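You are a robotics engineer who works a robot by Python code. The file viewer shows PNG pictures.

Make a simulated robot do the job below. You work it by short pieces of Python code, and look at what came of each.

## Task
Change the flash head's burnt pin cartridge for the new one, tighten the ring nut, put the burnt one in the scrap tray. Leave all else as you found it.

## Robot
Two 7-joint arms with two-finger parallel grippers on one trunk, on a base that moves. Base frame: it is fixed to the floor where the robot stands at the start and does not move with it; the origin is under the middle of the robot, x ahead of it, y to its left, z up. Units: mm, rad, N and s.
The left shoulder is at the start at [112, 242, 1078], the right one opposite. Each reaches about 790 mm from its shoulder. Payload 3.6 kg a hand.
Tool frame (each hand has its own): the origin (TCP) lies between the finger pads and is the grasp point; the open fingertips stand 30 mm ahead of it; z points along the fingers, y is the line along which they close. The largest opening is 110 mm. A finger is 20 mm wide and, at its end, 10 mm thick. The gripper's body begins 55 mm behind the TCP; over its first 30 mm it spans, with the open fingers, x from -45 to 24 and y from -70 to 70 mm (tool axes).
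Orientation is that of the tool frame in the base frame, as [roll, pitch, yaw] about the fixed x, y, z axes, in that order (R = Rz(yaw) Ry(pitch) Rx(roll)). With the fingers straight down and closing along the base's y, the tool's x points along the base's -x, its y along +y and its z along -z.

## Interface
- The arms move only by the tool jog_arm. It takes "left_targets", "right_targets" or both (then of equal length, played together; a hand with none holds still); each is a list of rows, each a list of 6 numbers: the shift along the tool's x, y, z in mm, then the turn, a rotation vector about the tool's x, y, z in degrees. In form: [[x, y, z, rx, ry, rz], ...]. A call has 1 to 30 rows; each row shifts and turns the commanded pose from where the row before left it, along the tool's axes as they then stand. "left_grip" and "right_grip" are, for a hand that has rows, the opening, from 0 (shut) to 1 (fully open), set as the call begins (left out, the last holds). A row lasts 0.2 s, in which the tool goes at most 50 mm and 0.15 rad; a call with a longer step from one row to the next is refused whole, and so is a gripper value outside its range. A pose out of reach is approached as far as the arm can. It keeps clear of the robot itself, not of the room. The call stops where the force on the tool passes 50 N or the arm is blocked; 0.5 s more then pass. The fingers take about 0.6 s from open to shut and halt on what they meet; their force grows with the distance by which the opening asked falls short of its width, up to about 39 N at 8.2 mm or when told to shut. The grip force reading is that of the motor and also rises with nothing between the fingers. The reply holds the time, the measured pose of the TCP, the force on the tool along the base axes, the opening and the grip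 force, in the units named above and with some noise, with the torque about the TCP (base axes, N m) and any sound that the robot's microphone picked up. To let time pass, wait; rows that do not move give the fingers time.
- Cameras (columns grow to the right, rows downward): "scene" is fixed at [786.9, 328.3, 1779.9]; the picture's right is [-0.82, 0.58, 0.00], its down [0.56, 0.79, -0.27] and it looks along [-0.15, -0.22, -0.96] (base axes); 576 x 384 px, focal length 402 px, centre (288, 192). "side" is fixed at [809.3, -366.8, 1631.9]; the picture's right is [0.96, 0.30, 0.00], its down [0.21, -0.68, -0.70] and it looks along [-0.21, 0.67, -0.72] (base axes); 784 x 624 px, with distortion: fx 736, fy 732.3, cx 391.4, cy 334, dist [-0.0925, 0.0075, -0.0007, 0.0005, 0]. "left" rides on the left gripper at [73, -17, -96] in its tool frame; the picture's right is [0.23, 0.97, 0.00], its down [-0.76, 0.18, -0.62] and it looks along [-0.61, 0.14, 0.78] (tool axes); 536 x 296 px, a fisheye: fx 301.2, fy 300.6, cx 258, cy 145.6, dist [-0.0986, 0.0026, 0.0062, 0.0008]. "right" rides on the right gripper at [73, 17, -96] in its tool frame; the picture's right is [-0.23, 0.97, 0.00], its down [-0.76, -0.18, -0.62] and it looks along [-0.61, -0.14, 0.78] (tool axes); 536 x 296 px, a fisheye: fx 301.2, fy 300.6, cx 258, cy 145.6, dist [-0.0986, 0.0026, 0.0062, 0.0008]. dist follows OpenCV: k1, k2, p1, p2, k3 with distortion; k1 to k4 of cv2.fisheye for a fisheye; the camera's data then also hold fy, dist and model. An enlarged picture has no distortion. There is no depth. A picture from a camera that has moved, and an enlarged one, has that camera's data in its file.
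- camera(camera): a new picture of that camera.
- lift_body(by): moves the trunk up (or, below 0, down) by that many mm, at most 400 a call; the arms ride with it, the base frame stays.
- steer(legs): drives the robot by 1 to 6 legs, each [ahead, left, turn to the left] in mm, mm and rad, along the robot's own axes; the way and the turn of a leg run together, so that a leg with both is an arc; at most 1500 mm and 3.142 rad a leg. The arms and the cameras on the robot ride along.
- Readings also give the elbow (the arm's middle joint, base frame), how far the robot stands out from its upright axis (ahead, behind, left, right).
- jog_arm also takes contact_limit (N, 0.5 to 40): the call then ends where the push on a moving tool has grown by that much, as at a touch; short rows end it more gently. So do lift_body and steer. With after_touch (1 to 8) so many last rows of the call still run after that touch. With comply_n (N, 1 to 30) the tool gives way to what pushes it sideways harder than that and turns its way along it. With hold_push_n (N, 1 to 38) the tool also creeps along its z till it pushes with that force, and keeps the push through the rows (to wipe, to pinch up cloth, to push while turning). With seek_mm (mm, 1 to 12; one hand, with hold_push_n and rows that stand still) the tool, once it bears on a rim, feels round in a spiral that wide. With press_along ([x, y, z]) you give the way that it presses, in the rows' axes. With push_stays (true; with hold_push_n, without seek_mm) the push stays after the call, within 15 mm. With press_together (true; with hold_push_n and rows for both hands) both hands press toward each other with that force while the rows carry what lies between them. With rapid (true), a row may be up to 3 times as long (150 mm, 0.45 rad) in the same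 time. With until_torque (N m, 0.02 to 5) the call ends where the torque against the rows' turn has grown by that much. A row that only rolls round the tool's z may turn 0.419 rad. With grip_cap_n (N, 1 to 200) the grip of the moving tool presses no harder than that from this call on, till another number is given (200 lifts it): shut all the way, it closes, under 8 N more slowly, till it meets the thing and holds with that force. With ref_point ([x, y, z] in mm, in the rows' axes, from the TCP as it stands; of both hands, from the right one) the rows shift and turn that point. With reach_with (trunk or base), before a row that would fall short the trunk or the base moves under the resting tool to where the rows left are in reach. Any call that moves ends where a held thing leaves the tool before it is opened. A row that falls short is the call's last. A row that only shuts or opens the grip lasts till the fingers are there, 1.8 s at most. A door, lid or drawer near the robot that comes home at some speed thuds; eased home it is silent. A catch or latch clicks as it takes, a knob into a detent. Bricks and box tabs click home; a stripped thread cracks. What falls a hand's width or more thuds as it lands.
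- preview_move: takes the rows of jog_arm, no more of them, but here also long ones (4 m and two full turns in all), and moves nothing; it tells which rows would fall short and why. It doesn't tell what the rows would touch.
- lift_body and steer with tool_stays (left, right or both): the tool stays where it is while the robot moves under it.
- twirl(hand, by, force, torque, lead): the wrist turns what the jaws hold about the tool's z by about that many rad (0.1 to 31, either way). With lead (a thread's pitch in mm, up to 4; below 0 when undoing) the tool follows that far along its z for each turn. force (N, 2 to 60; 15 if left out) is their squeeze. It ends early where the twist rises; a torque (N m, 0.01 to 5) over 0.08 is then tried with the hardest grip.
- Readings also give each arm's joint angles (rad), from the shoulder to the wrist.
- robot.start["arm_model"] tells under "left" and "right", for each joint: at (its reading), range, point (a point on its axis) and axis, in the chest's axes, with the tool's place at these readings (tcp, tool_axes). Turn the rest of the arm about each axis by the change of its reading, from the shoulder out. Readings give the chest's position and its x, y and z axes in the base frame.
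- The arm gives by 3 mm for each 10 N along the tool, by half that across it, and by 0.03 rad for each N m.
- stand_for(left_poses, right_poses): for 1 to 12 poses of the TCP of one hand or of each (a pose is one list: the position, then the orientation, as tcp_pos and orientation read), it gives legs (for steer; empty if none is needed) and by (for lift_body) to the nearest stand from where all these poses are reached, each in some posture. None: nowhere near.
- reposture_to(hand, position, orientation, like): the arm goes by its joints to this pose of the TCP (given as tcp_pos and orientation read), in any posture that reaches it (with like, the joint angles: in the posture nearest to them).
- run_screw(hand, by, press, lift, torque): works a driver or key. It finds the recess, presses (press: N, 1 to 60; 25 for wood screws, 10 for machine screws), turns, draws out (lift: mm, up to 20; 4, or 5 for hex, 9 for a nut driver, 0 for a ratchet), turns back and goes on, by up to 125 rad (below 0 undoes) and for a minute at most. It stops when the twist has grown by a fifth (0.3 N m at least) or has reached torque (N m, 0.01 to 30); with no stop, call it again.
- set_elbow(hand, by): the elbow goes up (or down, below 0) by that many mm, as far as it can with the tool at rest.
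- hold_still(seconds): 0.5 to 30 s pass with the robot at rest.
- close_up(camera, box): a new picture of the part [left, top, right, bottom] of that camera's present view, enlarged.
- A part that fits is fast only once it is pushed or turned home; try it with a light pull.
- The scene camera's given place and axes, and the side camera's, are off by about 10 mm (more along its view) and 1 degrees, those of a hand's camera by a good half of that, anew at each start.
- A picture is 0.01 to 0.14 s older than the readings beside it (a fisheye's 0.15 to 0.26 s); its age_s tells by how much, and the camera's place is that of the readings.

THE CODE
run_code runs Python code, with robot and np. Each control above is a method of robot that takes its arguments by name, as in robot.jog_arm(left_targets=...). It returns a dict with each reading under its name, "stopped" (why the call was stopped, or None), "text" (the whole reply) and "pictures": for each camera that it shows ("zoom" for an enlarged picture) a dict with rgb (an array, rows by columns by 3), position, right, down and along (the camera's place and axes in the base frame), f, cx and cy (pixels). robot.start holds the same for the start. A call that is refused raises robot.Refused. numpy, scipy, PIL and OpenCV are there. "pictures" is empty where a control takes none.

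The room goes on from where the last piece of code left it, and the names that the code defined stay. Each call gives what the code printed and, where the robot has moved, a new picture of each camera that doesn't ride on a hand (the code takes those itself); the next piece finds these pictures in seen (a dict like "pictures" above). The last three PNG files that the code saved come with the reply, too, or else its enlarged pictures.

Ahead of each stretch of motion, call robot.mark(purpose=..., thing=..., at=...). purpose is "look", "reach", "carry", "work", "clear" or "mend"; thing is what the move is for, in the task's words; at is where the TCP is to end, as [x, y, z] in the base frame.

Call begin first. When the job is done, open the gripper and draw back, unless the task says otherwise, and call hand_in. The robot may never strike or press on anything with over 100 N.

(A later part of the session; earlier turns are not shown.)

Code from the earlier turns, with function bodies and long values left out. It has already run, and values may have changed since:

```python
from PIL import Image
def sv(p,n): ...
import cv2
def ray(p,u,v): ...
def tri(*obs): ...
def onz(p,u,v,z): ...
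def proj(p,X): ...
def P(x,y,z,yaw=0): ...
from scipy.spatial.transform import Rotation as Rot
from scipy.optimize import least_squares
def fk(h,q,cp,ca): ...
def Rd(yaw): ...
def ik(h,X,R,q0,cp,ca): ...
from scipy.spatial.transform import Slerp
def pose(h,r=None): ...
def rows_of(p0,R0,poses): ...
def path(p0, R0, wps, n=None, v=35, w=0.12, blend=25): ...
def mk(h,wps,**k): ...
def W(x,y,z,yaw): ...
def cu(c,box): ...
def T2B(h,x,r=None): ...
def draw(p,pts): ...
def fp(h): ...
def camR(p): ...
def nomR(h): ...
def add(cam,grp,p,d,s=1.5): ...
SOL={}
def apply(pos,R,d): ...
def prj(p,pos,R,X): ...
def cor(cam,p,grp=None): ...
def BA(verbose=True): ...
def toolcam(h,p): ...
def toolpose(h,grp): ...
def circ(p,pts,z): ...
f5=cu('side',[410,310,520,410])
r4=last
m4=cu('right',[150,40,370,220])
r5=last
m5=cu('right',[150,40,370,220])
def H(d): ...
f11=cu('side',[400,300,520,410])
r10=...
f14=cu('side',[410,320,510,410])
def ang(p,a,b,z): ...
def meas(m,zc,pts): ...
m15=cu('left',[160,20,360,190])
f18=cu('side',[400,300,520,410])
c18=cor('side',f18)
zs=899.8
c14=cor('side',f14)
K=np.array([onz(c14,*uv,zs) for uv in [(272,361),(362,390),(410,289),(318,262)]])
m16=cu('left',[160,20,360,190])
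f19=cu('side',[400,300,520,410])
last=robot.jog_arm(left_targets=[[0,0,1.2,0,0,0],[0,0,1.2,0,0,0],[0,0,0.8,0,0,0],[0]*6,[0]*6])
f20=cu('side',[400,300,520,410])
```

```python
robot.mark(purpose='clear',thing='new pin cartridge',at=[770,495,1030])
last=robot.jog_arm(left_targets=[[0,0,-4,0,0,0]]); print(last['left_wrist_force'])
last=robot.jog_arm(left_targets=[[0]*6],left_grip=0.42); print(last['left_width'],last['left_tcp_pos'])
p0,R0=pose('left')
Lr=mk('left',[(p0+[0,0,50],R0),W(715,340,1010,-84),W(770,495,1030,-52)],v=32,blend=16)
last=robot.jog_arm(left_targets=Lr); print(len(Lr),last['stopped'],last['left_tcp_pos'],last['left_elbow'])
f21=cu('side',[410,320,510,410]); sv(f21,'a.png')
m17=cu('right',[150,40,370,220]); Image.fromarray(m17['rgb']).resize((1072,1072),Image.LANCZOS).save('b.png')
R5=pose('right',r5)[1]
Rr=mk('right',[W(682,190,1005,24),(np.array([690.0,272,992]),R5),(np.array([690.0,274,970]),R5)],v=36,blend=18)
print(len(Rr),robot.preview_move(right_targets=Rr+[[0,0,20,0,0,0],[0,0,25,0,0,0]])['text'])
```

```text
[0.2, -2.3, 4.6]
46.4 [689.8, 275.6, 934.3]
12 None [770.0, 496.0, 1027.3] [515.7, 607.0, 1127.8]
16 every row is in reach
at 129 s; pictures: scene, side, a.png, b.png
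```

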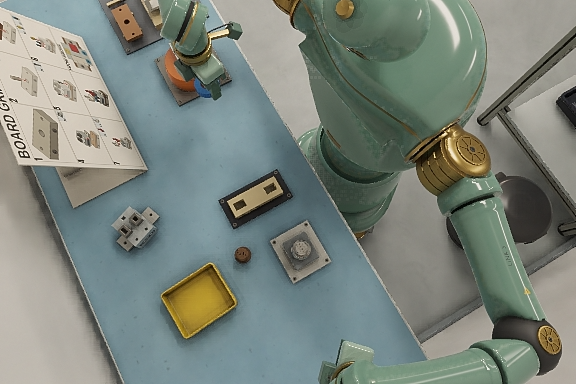

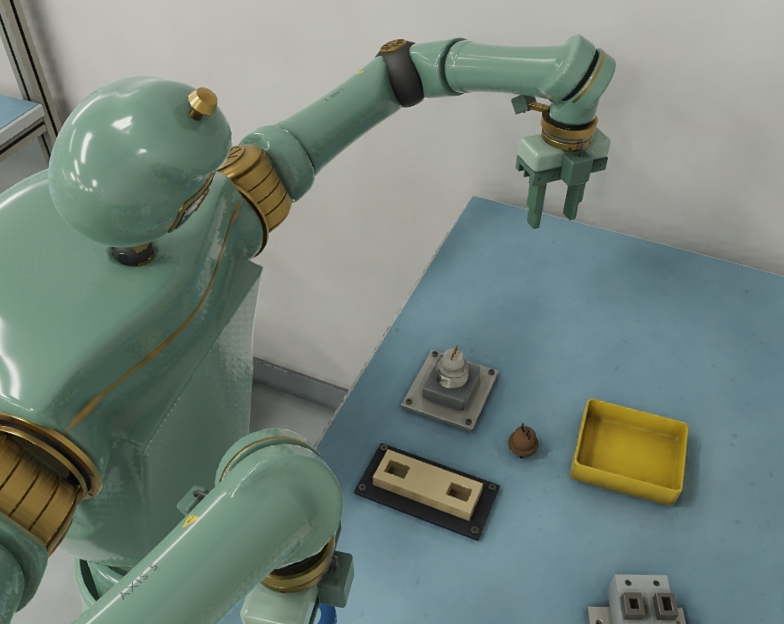

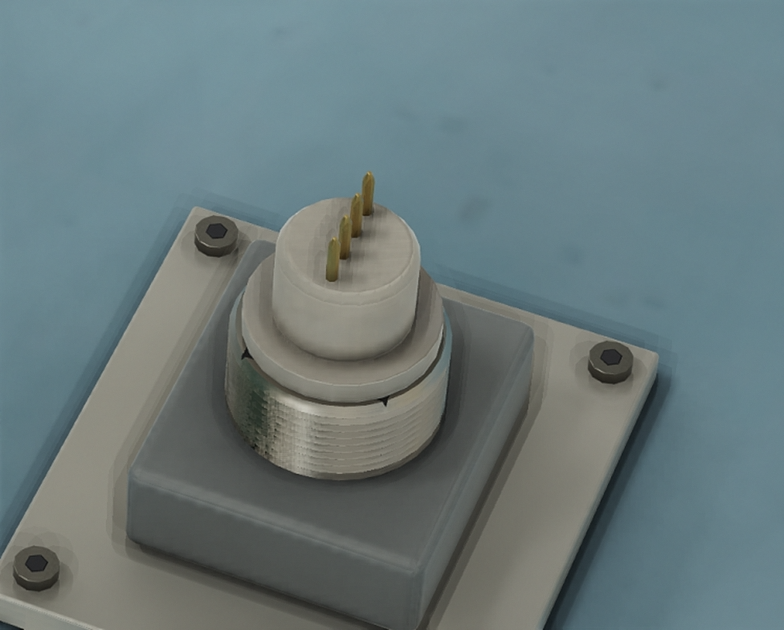

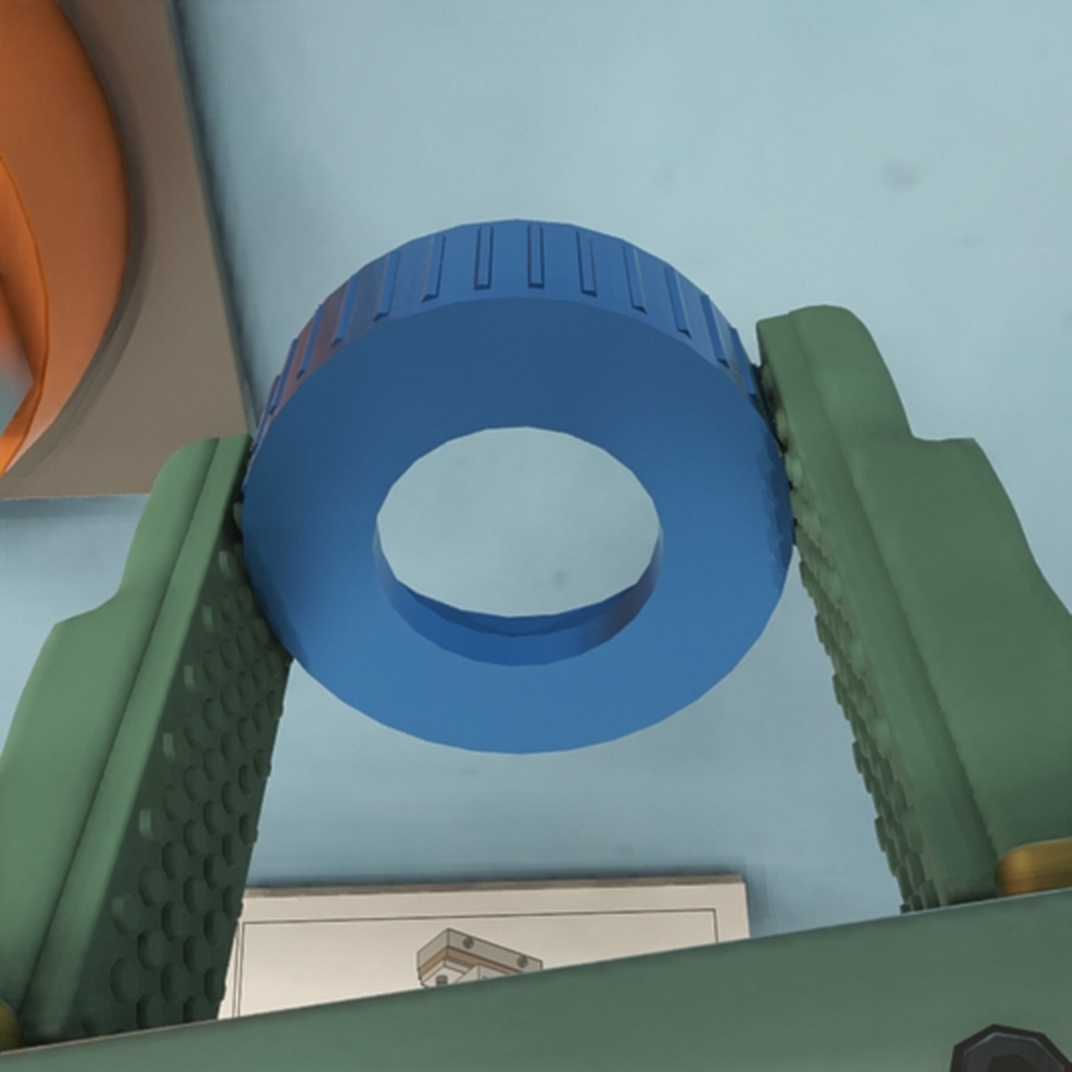

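```python
robot.mark(purpose='carry',thing='ring nut',at=[690,274,970])
last=robot.jog_arm(right_targets=Rr+[[0]*6]); r18=last
print(last['text'])
m18=cu('right',[150,40,370,220]); Image.fromarray(m18['rgb']).resize((1072,1072),Image.LANCZOS).save('b.png')
f22=cu('side',[410,310,520,410]); sv(f22,'a.png')
```

```text
t: 133.1
left_tcp_pos: [769.8, 496.4, 1027.4]
left_orientation: [3.139, 0.001, 2.238]
left_wrist_force: [-0.3, 0.3, 0.2]
left_ft_torque: [0.0, -0.05, -0.01]
left_width: 46.4
left_grasp_force: 0.1
left_joint angles: [2.204, 1.215, -1.597, 1.709, 2.648, -2.386, 0.513]
left_elbow: [514.7, 606.3, 1127.9]
right_tcp_pos: [688.6, 274.5, 971.3]
right_orientation: [3.13, 0.005, -2.602]
right_wrist_force: [-0.9, 1.0, -0.4]
right_ft_torque: [0.0, 0.0, 0.03]
right_width: 53.1
right_grasp_force: 37.8
right_joint angles: [2.281, -0.401, -1.77, 1.178, -1.539, 1.67, -2.697]
right_elbow: [642.5, -12.4, 1194.0]
right joints allow a turn about the tool's z of: [5.585, -0.175]
trunk travel left (down, up): [-198.0, 566.0]
robot x, y, heading: [276.1, 79.1, -0.002]
stands out: [549.0, 326.0, 588.0, 312.0]
chest position: [371.0, 83.9, 1083.7]
chest axes: [[0.9668, -0.001, -0.2555], [0.001, 1.0, -0.0003], [0.2555, 0.0, 0.9668]]
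at 133 s; pictures: scene, side, b.png, a.png
```

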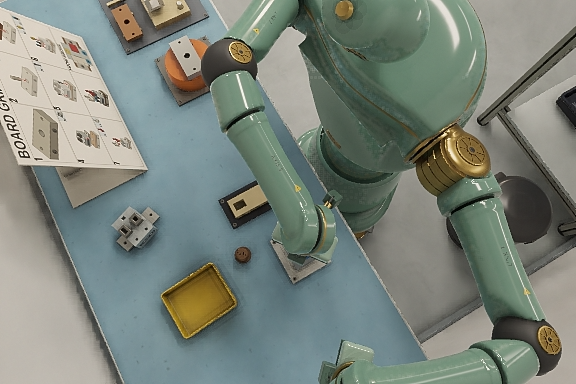

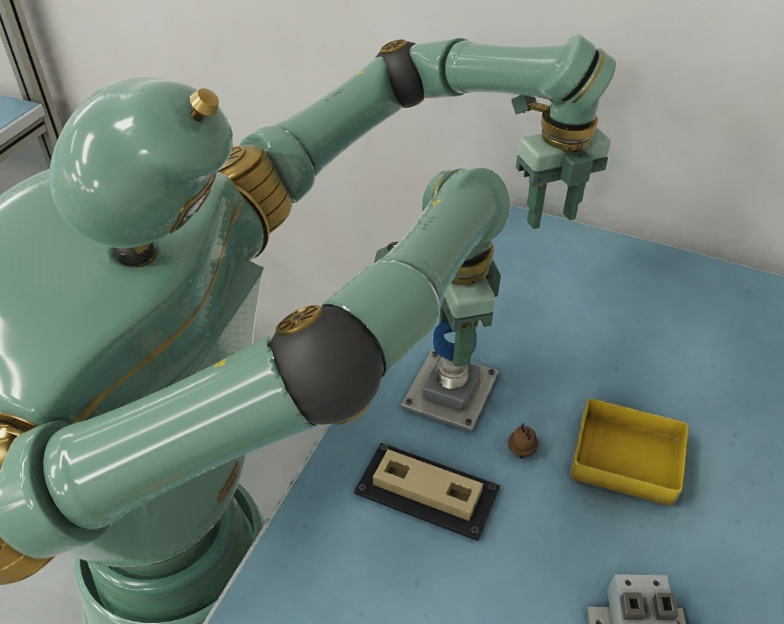

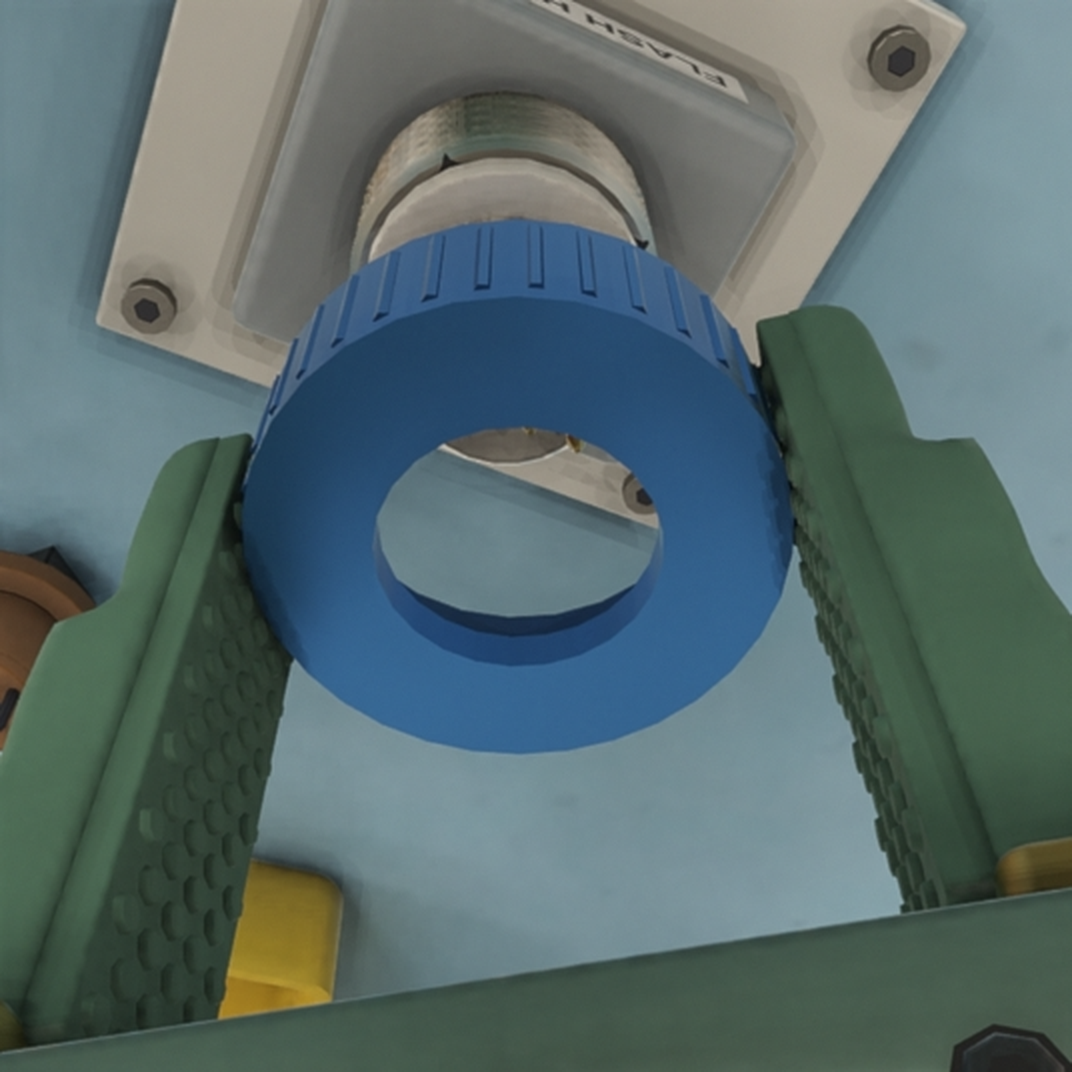

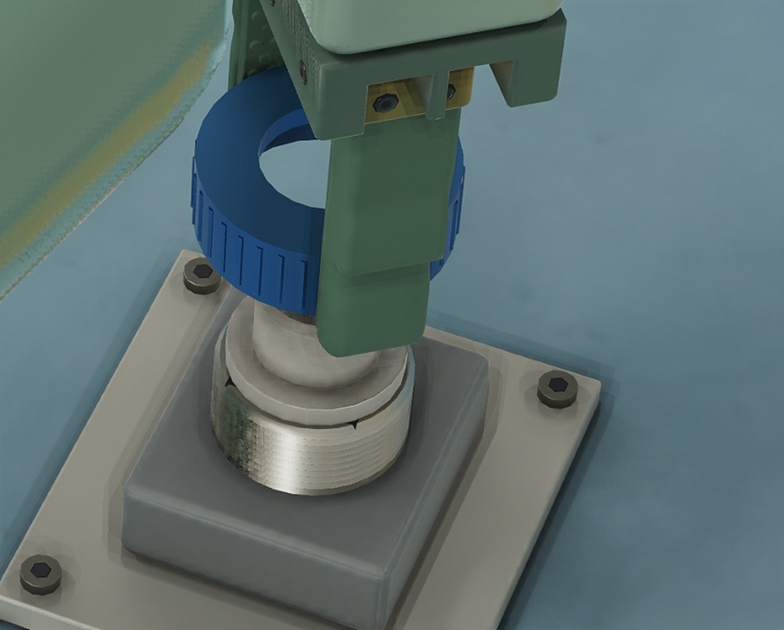

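```python
def pnp(h,m,obs,r):
    tc=toolcam(h,m);t0,R0=pose(h,r)
    def f(x):
        R=Rot.from_rotvec([x[4]/1000,x[5]/1000,x[3]/1000]).as_matrix()@R0;t=t0+x[:3]
        return np.r_[np.ravel([proj(tc,R.T@(SOL['P'][n]-t))-np.array(uv)/2 for n,uv in obs.items()])/0.7,x[4:]/1.5]
    s=least_squares(f,np.zeros(6));x=s.x
    return t0+x[:3],Rot.from_rotvec([x[4]/1000,x[5]/1000,x[3]/1000]).as_matrix()@R0,s.cost
HC=np.mean([SOL['P'][n] for n in('h--','h-+','h+-','h++')],0)
for n,m,ob,r in [('m4',m4,{'h+-':(87,449),'h-+':(998,154)},r4),('m5',m5,{'h+-':(90,427),'h-+':(980,142)},r5),('m18',m18,{'h+-':(147,310),'h-+':(901,62)},r18),('m18',m18,{'h+-':(147,310),'h-+':(901,62),'h++':(645,496)},r18)]:
    t,R,c=pnp('right',m,ob,r);print(n,t,round(c,2),'nut centre',t+R@[0,0,15],'head',HC, 'z axis',R[:,2]*1000)
for n,m,p in [('m4',m4,[(121.5,260),(396.5,262),(259,147.5),(259,374)]),('m17',m17,[(121.5,262),(396.5,263),(259,148.5),(259,376.5)])]:
    print(n,circ(toolcam('right',m),p,10.6))
```

```text
m4 [689.13 273.4  926.5 ] 0.0 nut centre [689.1  273.56 911.5 ] head [689.21 273.34 860.45] z axis [  -1.91   11.16 -999.94]
m5 [688.99 274.19 931.87] 0.0 nut centre [688.96 274.33 916.87] head [689.21 273.34 860.45] z axis [  -2.32    9.78 -999.95]
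m18 [688.05 273.8  971.57] 0.0 nut centre [688.03 273.98 956.57] head [689.21 273.34 860.45] z axis [  -1.71   12.51 -999.92]
m18 [688.06 273.79 971.58] 0.01 nut centre [688.03 273.97 956.58] head [689.21 273.34 860.45] z axis [  -1.7    12.51 -999.92]
m4 (array([0.9 , 0.37]), np.float64(53.23098638275471))
m17 (array([0.43, 0.25]), np.float64(53.58739482697211))
at 133 s; pictures: none, as the robot has not moved
```

```python
p0,R0=pose('right');yaw0=np.degrees(last['right_orientation'][2])+180
Rv=Rd(yaw0);sl=Slerp([0,1],Rot.from_matrix([R0,Rv]))
dz=[6,12,17,22,26,30,33,36,38,40,41.5,43,44,45,46,47]
wp=[(p0+np.array([1.15*min(1,z/12),-0.45*min(1,z/12),-z]),sl(min(1,z/12)).as_matrix()) for z in dz]
robot.mark(purpose='carry',thing='ring nut',at=[689.3,273.4,927])
last=robot.jog_arm(right_targets=rows_of(p0,R0,wp),contact_limit=5); r19=last
print(last['text'])
m19=cu('right',[150,40,370,220]); Image.fromarray(m19['rgb']).resize((1072,1072),Image.LANCZOS).save('b.png')
f23=cu('side',[410,310,520,410]); sv(f23,'a.png')
```

```text
t: 136.9
left_tcp_pos: [770.1, 496.5, 1028.9]
left_orientation: [3.139, 0.001, 2.238]
left_wrist_force: [-0.3, 0.2, -0.5]
left_ft_torque: [0.01, 0.02, 0.01]
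left_width: 46.4
left_grasp_force: 0.0
left_joint angles: [2.197, 1.215, -1.595, 1.707, 2.641, -2.381, 0.508]
left_elbow: [518.0, 606.2, 1127.0]
right_tcp_pos: [691.1, 273.8, 927.4]
right_orientation: [-3.137, -0.005, -2.602]
right_wrist_force: [-0.2, 3.4, 0.3]
right_ft_torque: [-0.09, 0.0, 0.01]
right_width: 53.1
right_grasp_force: 38.2
right_joint angles: [2.171, -0.415, -1.805, 1.192, -1.618, 1.628, -2.646]
right_elbow: [648.7, -10.4, 1169.5]
right joints allow a turn about the tool's z of: [5.76, -0.349]
trunk travel left (down, up): [-199.0, 565.0]
robot x, y, heading: [276.1, 79.1, -0.002]
stands out: [549.0, 326.0, 588.0, 312.0]
chest position: [370.9, 82.1, 1086.3]
chest axes: [[0.9673, -0.001, -0.2538], [0.0009, 1.0, -0.0007], [0.2538, 0.0004, 0.9673]]
stopped in row 16 (right hand): the force on the tool changed by as much as was asked; the commanded pose now lies on the row's line, as far along as the tool got
at 137 s; pictures: scene, side, b.png, a.png
```

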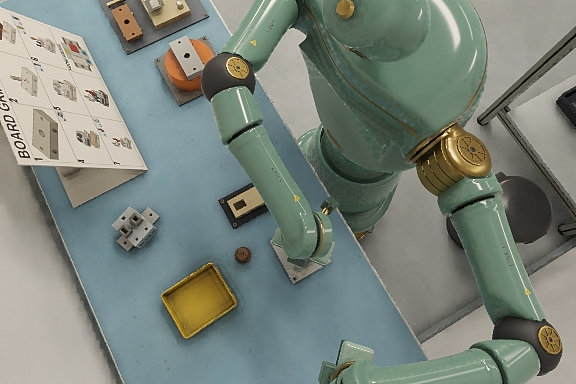

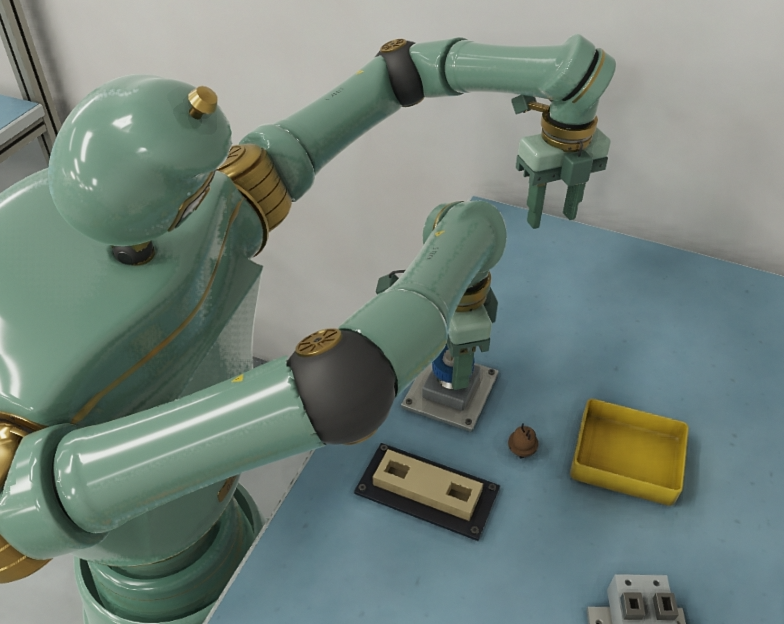

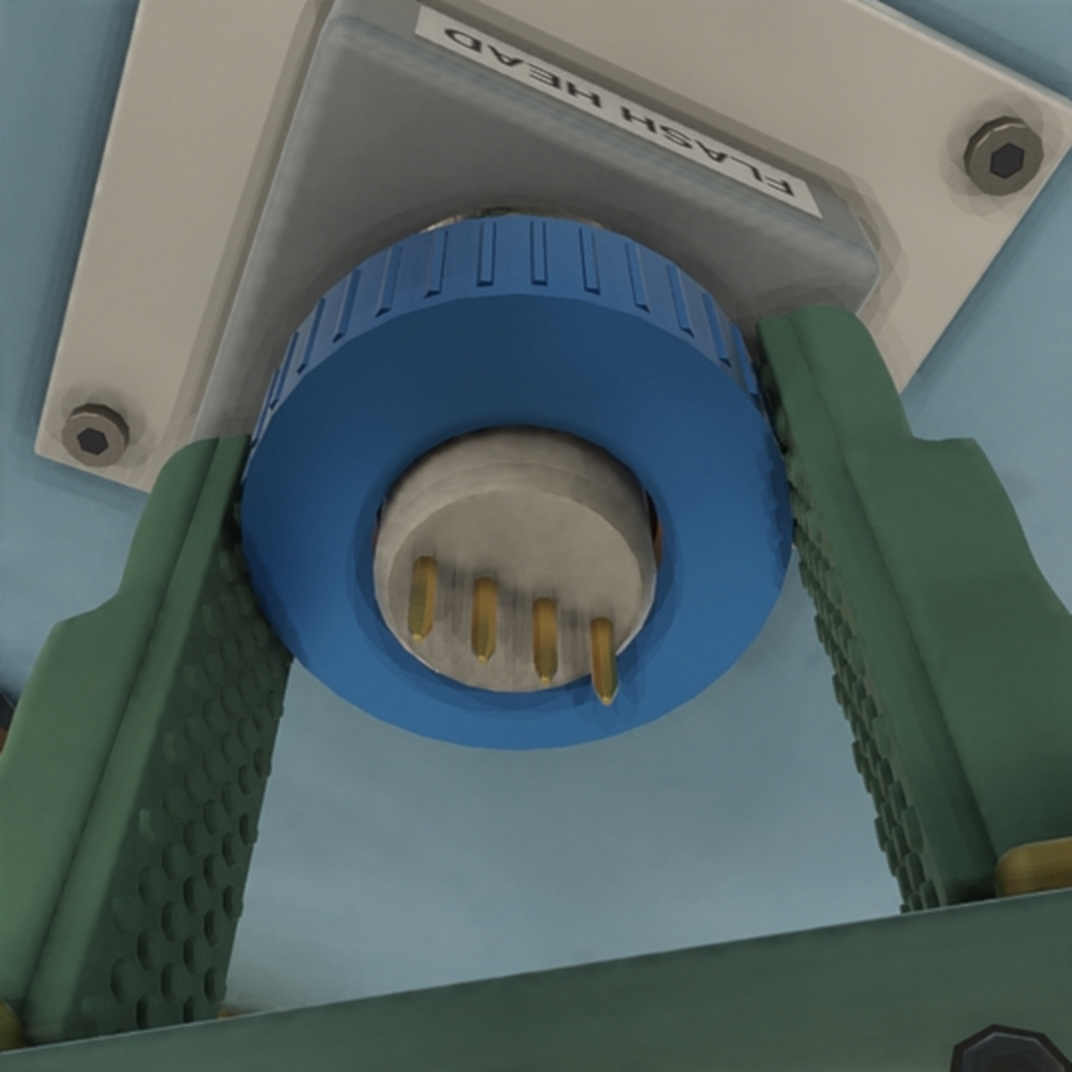

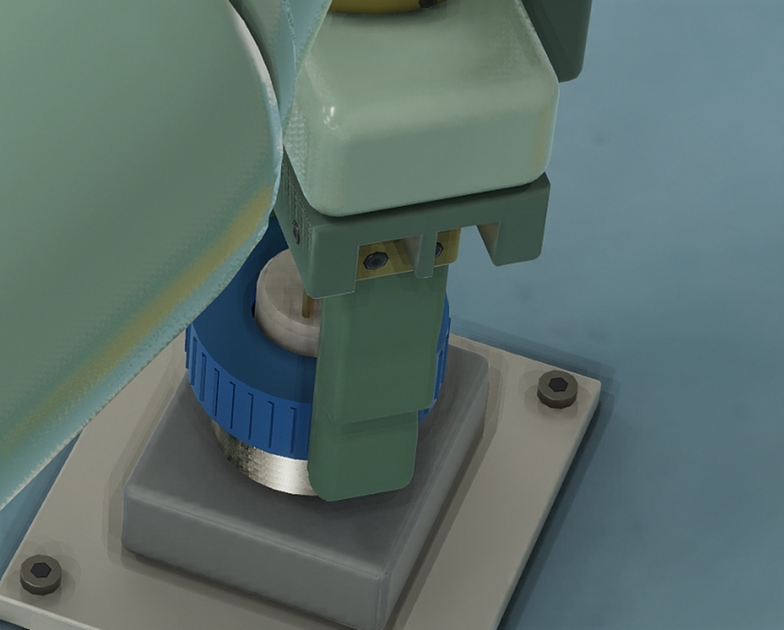

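```python
robot.mark(purpose='work',thing='ring nut',at=[689.5,273.4,921])
last=robot.twirl(hand='right',by=24,force=25,torque=1.0,lead=2); r20=last
print(last['text'])
m20=cu('right',[150,40,370,220]); Image.fromarray(m20['rgb']).resize((1072,1072),Image.LANCZOS).save('b.png')
f24=cu('side',[410,310,520,410]); sv(f24,'a.png')
```

```text
t: 197.1
left_tcp_pos: [770.1, 496.2, 1029.0]
left_orientation: [3.139, 0.001, 2.238]
left_wrist_force: [0.3, -0.6, 0.2]
left_mean force: [-0.16, -0.16, -0.01]
left_ft_torque: [0.01, 0.03, -0.03]
left_width: 46.4
left_grasp_force: 0.0
left_joint angles: [2.192, 1.215, -1.595, 1.707, 2.635, -2.375, 0.504]
left_elbow: [514.7, 607.0, 1129.8]
right_tcp_pos: [689.9, 273.0, 923.2]
right_orientation: [-3.134, 0.015, -1.562]
right_wrist_force: [-0.7, 0.0, -0.1]
right_mean force: [0.28, -0.57, 0.15]
right_ft_torque: [0.01, -0.02, -0.04]
right_width: 68.2
right_grasp_force: 0.1
right_joint angles: [2.049, -0.382, -1.695, 1.222, -1.84, 1.728, 2.606]
right_elbow: [661.3, -19.9, 1139.9]
trunk travel left (down, up): [-198.0, 565.0]
robot x, y, heading: [276.1, 79.1, -0.002]
stands out: [549.0, 326.0, 588.0, 311.0]
chest position: [368.3, 82.1, 1086.2]
chest axes: [[0.9676, -0.001, -0.2523], [0.001, 1.0, -0.0003], [0.2523, 0.0001, 0.9676]]
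fingers rolled: 20.944
strokes: 7
at 197 s; pictures: scene, side, b.png, a.png
```

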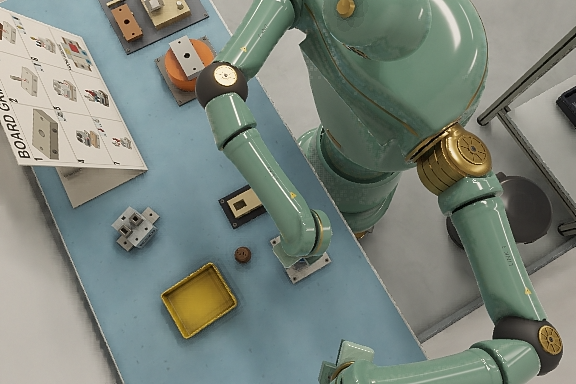

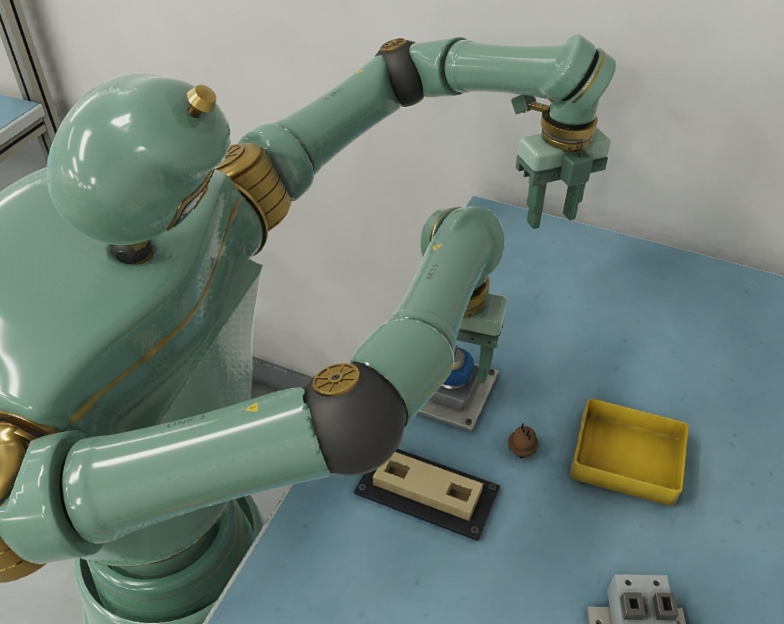

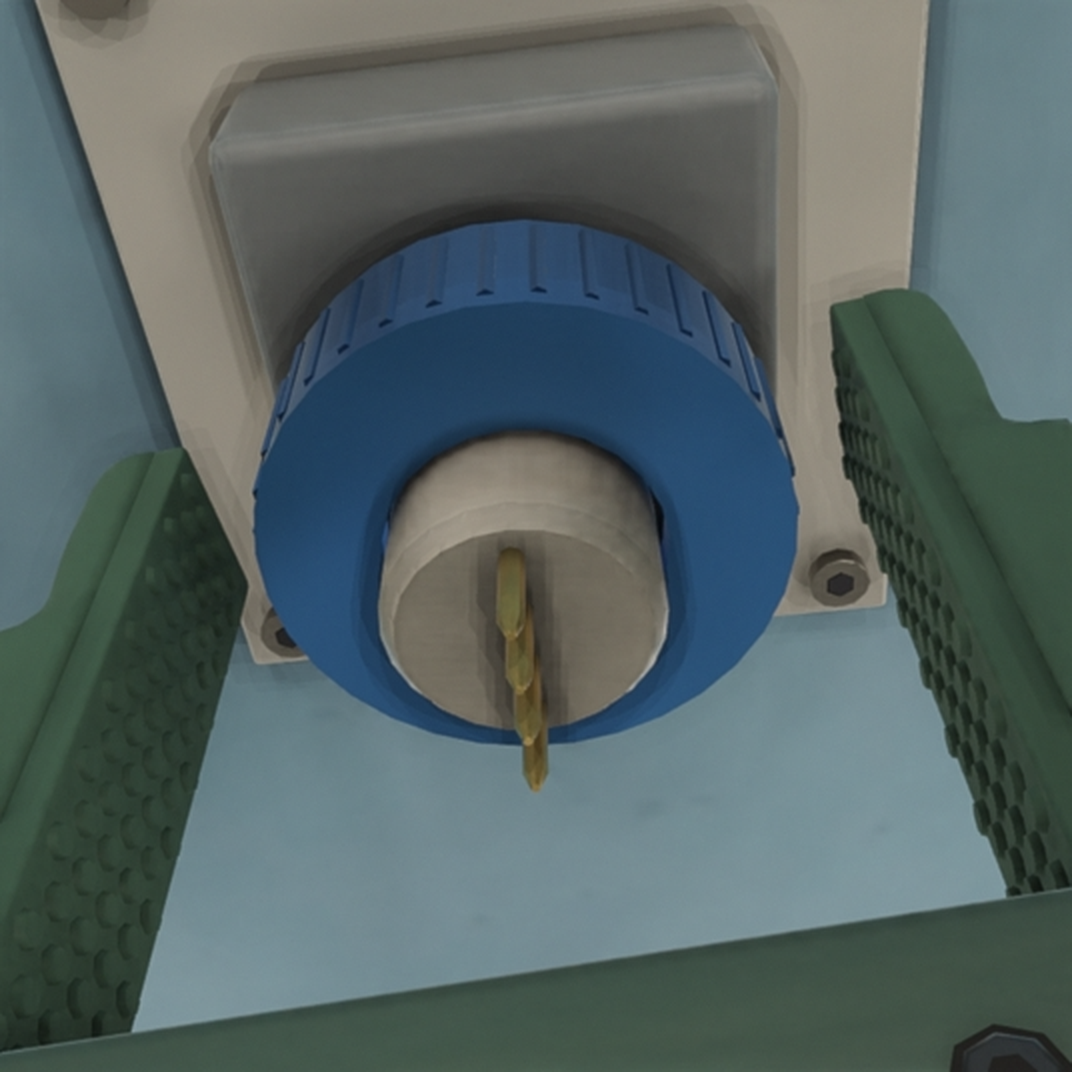

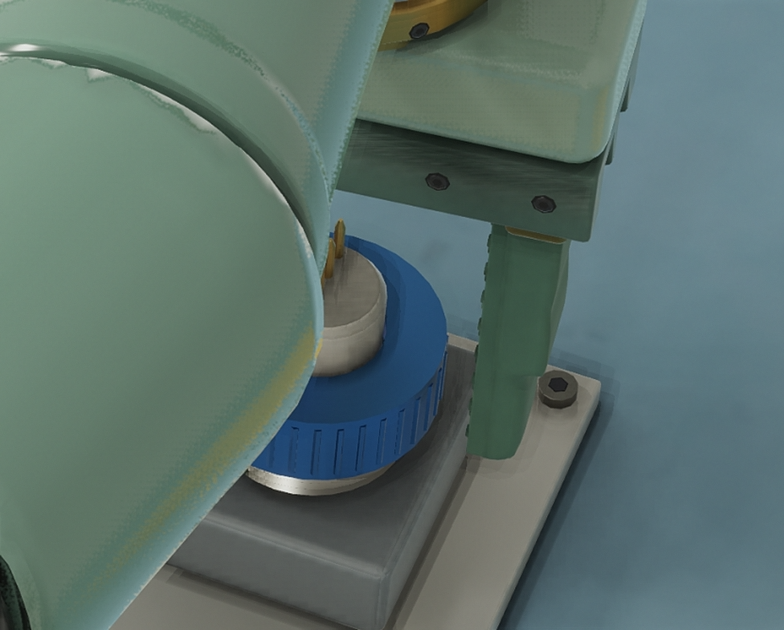

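```python
robot.mark(purpose='work',thing='ring nut',at=[689.5,273.4,922])
last=robot.twirl(hand='right',by=4,force=30,torque=1.0,lead=2); r21=last
print(last['text'])
f25=cu('side',[410,310,520,410])
Image.fromarray(np.hstack([f[250:520,260:520] for f in (f5['rgb'],f24['rgb'],f25['rgb'])])).resize((1560,540),Image.LANCZOS).save('a.png')
```

```text
t: 222.0
left_tcp_pos: [770.1, 496.2, 1029.0]
left_orientation: [3.139, 0.001, 2.238]
left_wrist_force: [-0.4, 0.1, 0.6]
left_mean force: [0.09, -0.25, -0.26]
left_ft_torque: [-0.04, -0.02, 0.02]
left_width: 46.4
left_grasp_force: 0.0
left_joint angles: [2.194, 1.215, -1.595, 1.707, 2.639, -2.379, 0.506]
left_elbow: [514.2, 607.4, 1128.7]
right_tcp_pos: [689.4, 277.3, 921.7]
right_orientation: [-3.131, 0.015, -1.367]
right_wrist_force: [-0.7, -0.5, -0.5]
right_mean force: [0.3, 0.22, 0.06]
right_ft_torque: [-0.01, 0.02, 0.0]
right_width: 67.4
right_grasp_force: 0.0
right_joint angles: [2.152, -0.41, -1.798, 1.211, -1.639, 1.599, 2.433]
right_elbow: [651.9, -10.2, 1163.8]
trunk travel left (down, up): [-200.0, 564.0]
robot x, y, heading: [276.1, 79.1, -0.002]
stands out: [549.0, 326.0, 588.0, 312.0]
chest position: [369.6, 83.1, 1085.4]
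chest axes: [[0.9674, -0.001, -0.2531], [0.001, 1.0, -0.0003], [0.2531, 0.0, 0.9674]]
fingers rolled: 3.997
strokes: 3
at 222 s; pictures: scene, side, a.png
```

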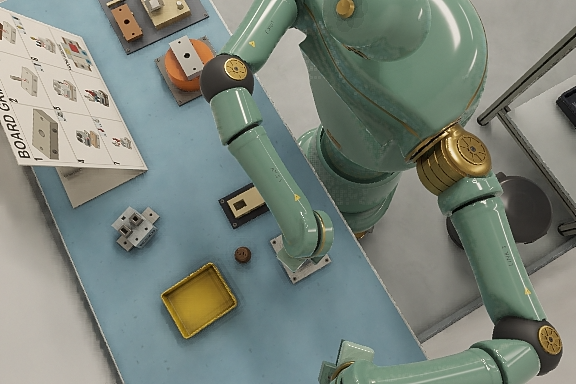

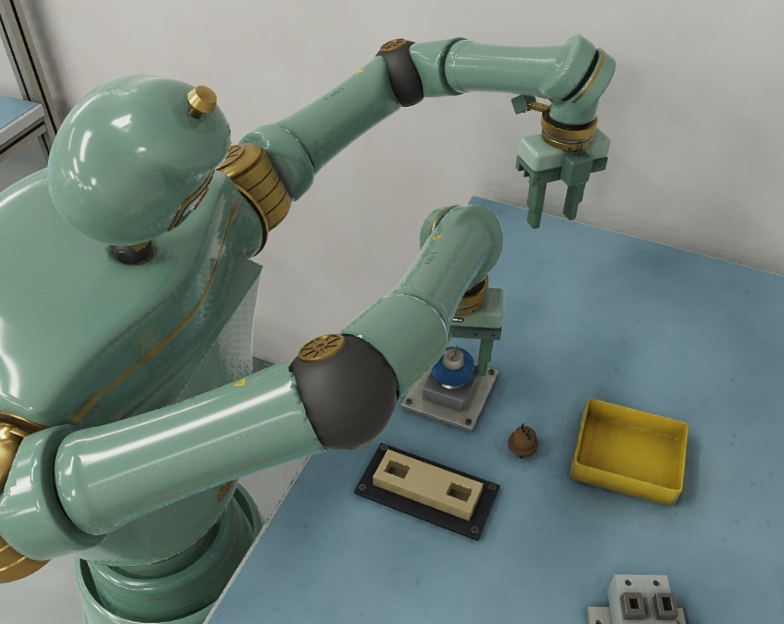

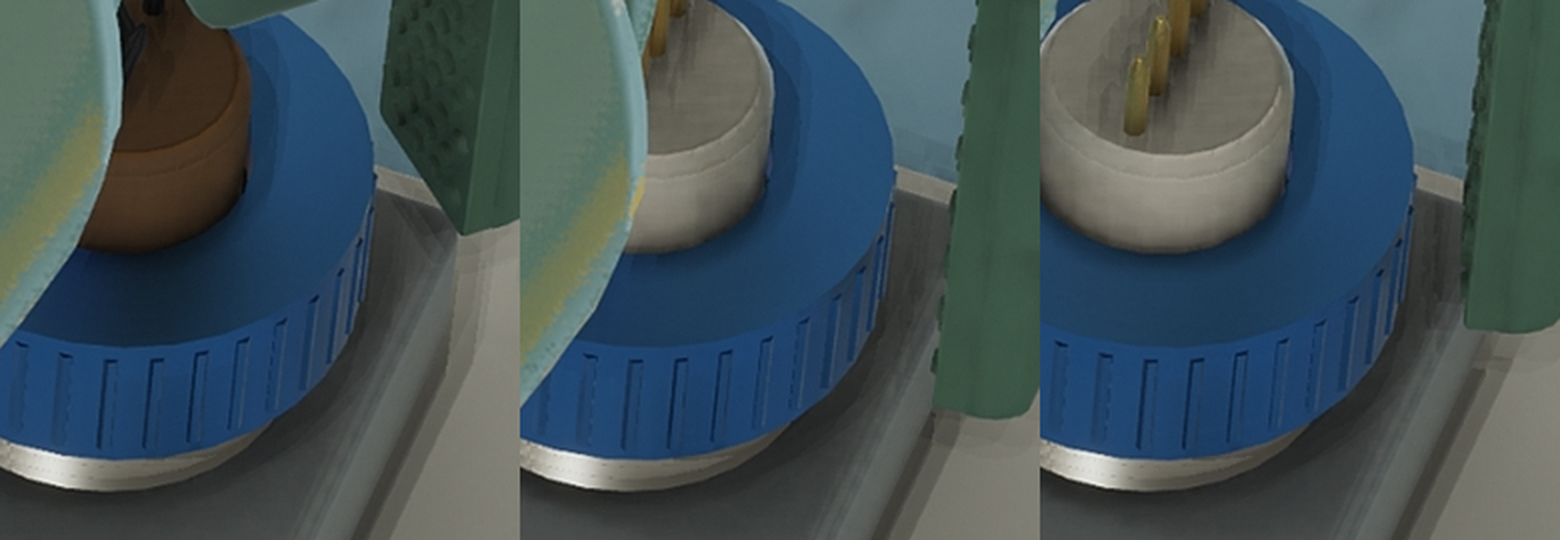

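```python
def blue(im):
    a=im.astype(float);return (a[...,2]-a[...,0])/(a.sum(2)+1)
def edges(f):
    b=cv2.GaussianBlur(blue(f['rgb']),(0,0),0.8);out=[]
    for u in range(275,380,3):
        col=b[455:492,u];th=0.17;i=np.where(col<th)[0][0];out.append(455+i-1+(col[i-1]-th)/(col[i-1]-col[i]))
    return np.array(out)
e0=edges(f5)
for n,f in [('f24',f24),('f25',f25)]: print(n,'bottom edge px vs start',(edges(f)-e0).mean().round(3),(edges(f)-e0).std().round(2))
print('px per mm of height',proj(cor('side',f5),[690,246,893])-proj(cor('side',f5),[690,246,894]))
def ribs(f):
    g=f['rgb'].astype(float).sum(2)[435:465,265:400].mean(0);g=g-cv2.GaussianBlur(g[None],(0,0),5)[0];return g
from scipy.ndimage import shift as shf
for n,f in [('f24',f24),('f25',f25)]:
    ss=np.arange(-10,10,0.1);c=[np.dot(shf(ribs(f5),s)[12:-12],ribs(f)[12:-12]) for s in ss];print(n,'rib shift px',ss[np.argmax(c)].round(2))
m21=cu('right',[150,40,370,220]); Image.fromarray(m21['rgb']).resize((1072,1072),Image.LANCZOS).save('b.png')
```

```text
f24 bottom edge px vs start 0.115 0.27
f25 bottom edge px vs start 0.138 0.25
px per mm of height [-0.25  3.09]
f24 rib shift px 2.1
f25 rib shift px -0.1
at 222 s; pictures: b.png
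```

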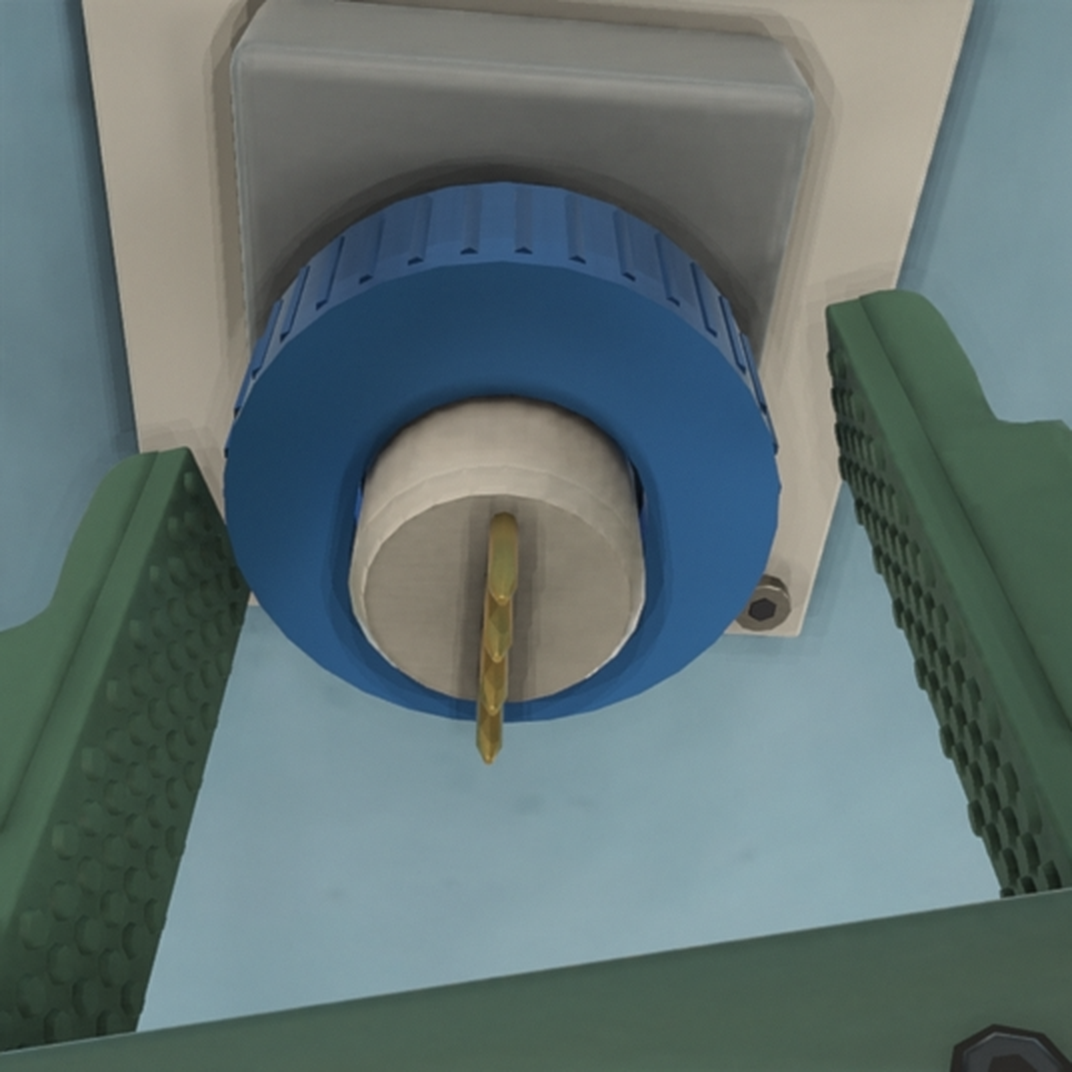

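```python
cen,dia=circ(toolcam('right',m21),[(112,243),(390,245),(251,130.5),(251,360)],11.8);print(cen,dia)
robot.mark(purpose='work',thing='ring nut',at=[689.5,273.4,922])
last=robot.jog_arm(right_targets=[[float(cen[0]),float(cen[1]),0,0,0,0]],right_grip=0.55)
last=robot.jog_arm(right_targets=[[0]*6],right_grip=0,grip_cap_n=200)
print(last['right_tcp_pos'],last['right_orientation'],last['right_wrist_force'],last['right_ft_torque'],last['right_width'],last['right_grasp_force'])
last=robot.jog_arm(right_targets=[[0,0,0,0,0,1.2]]*12,until_torque=0.9); r22=last
print(last['text'])
f26=cu('side',[410,310,520,410]); sv(f26,'a.png')
ss=np.arange(-12,12,0.1);c=[np.dot(shf(ribs(f5),s)[14:-14],ribs(f26)[14:-14]) for s in ss];print('rib shift px',ss[np.argmax(c)].round(2),(edges(f26)-e0).mean())
```

```text
[ 4.01 -0.44] 53.05070527003718
[690.9, 273.4, 923.3] [-3.133, 0.015, -1.365] [0.9, 1.9, 2.6] [-0.16, 0.42, 0.32] 52.9 39.4
t: 226.8
left_tcp_pos: [770.1, 496.1, 1029.1]
left_orientation: [3.139, 0.001, 2.238]
left_wrist_force: [0.0, 0.6, -0.6]
left_ft_torque: [0.0, 0.0, 0.02]
left_width: 46.4
left_grasp_force: 0.1
left_joint angles: [2.194, 1.215, -1.595, 1.707, 2.639, -2.379, 0.506]
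left_elbow: [514.2, 607.4, 1128.7]
right_tcp_pos: [690.7, 273.6, 923.1]
right_orientation: [-3.139, 0.011, -1.593]
right_wrist_force: [-0.7, -0.8, -0.2]
right_ft_torque: [0.03, -0.03, 0.78]
right_width: 52.4
right_grasp_force: 36.8
right_joint angles: [2.15, -0.398, -1.798, 1.223, -1.642, 1.602, 2.656]
right_elbow: [654.9, -11.3, 1162.3]
right joints allow a turn about the tool's z of: [0.349, -5.585]
trunk travel left (down, up): [-200.0, 564.0]
robot x, y, heading: [276.1, 79.1, -0.002]
stands out: [549.0, 326.0, 588.0, 311.0]
chest position: [369.6, 83.0, 1085.4]
chest axes: [[0.9674, -0.001, -0.2531], [0.0009, 1.0, -0.0002], [0.2531, 0.0, 0.9674]]
rib shift px -0.6 0.12943202225819245
at 227 s; pictures: scene, side, a.png
```

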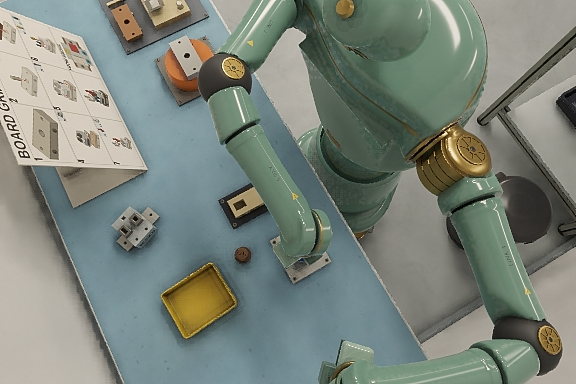

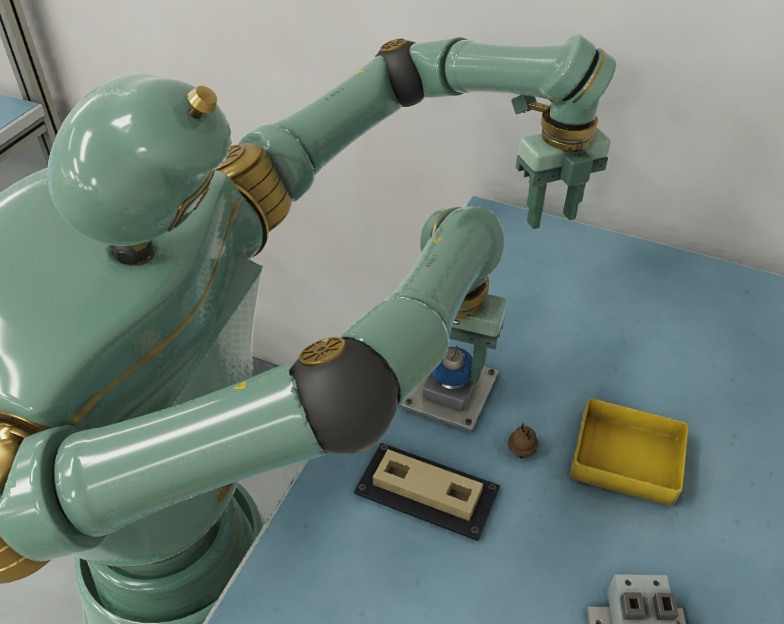

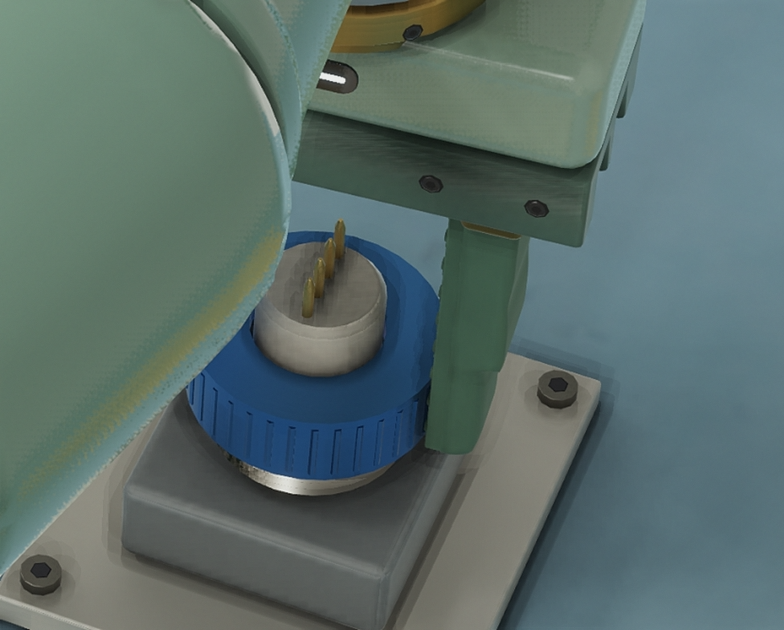

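```python
robot.mark(purpose='clear',thing='ring nut',at=[665,-90,1040])
last=robot.jog_arm(right_targets=[[0]*6],right_grip=0.68); print(last['right_width'],last['right_tcp_pos'])
p0,R0=pose('right')
Rr=mk('right',[(p0+[0,0,65],R0),W(684,200,1015,95),W(665,-90,1040,110)],v=36,blend=18)
pv=robot.preview_move(right_targets=Rr)['text'];print(len(Rr),pv)
if 'every row' in pv:
    last=robot.jog_arm(right_targets=Rr); print(last['stopped'],last['right_tcp_pos'],last['right_joint angles'])
f27=cu('side',[480,400,570,480]); sv(f27,'a.png')
f28=cu('scene',[215,228,279,282]); sv(f28,'b.png')
f29=cu('side',[390,325,520,435]); sv(f29,'c.png')
X=T2B('left',[0.6,0.3,13.8],r10);print(X,proj(cor('side',f27),X),proj(cor('scene',f28),X))
```

```text
74.5 [690.2, 273.6, 923.0]
16 every row is in reach
None [664.9, -91.0, 1041.5] [2.503, 0.812, -1.773, 2.213, -1.62, 1.871, 1.972]
[801.94 206.17 886.5 ] [400.91 258.07] [250.52 191.08]
at 231 s; pictures: scene, side, a.png, b.png, c.png
```

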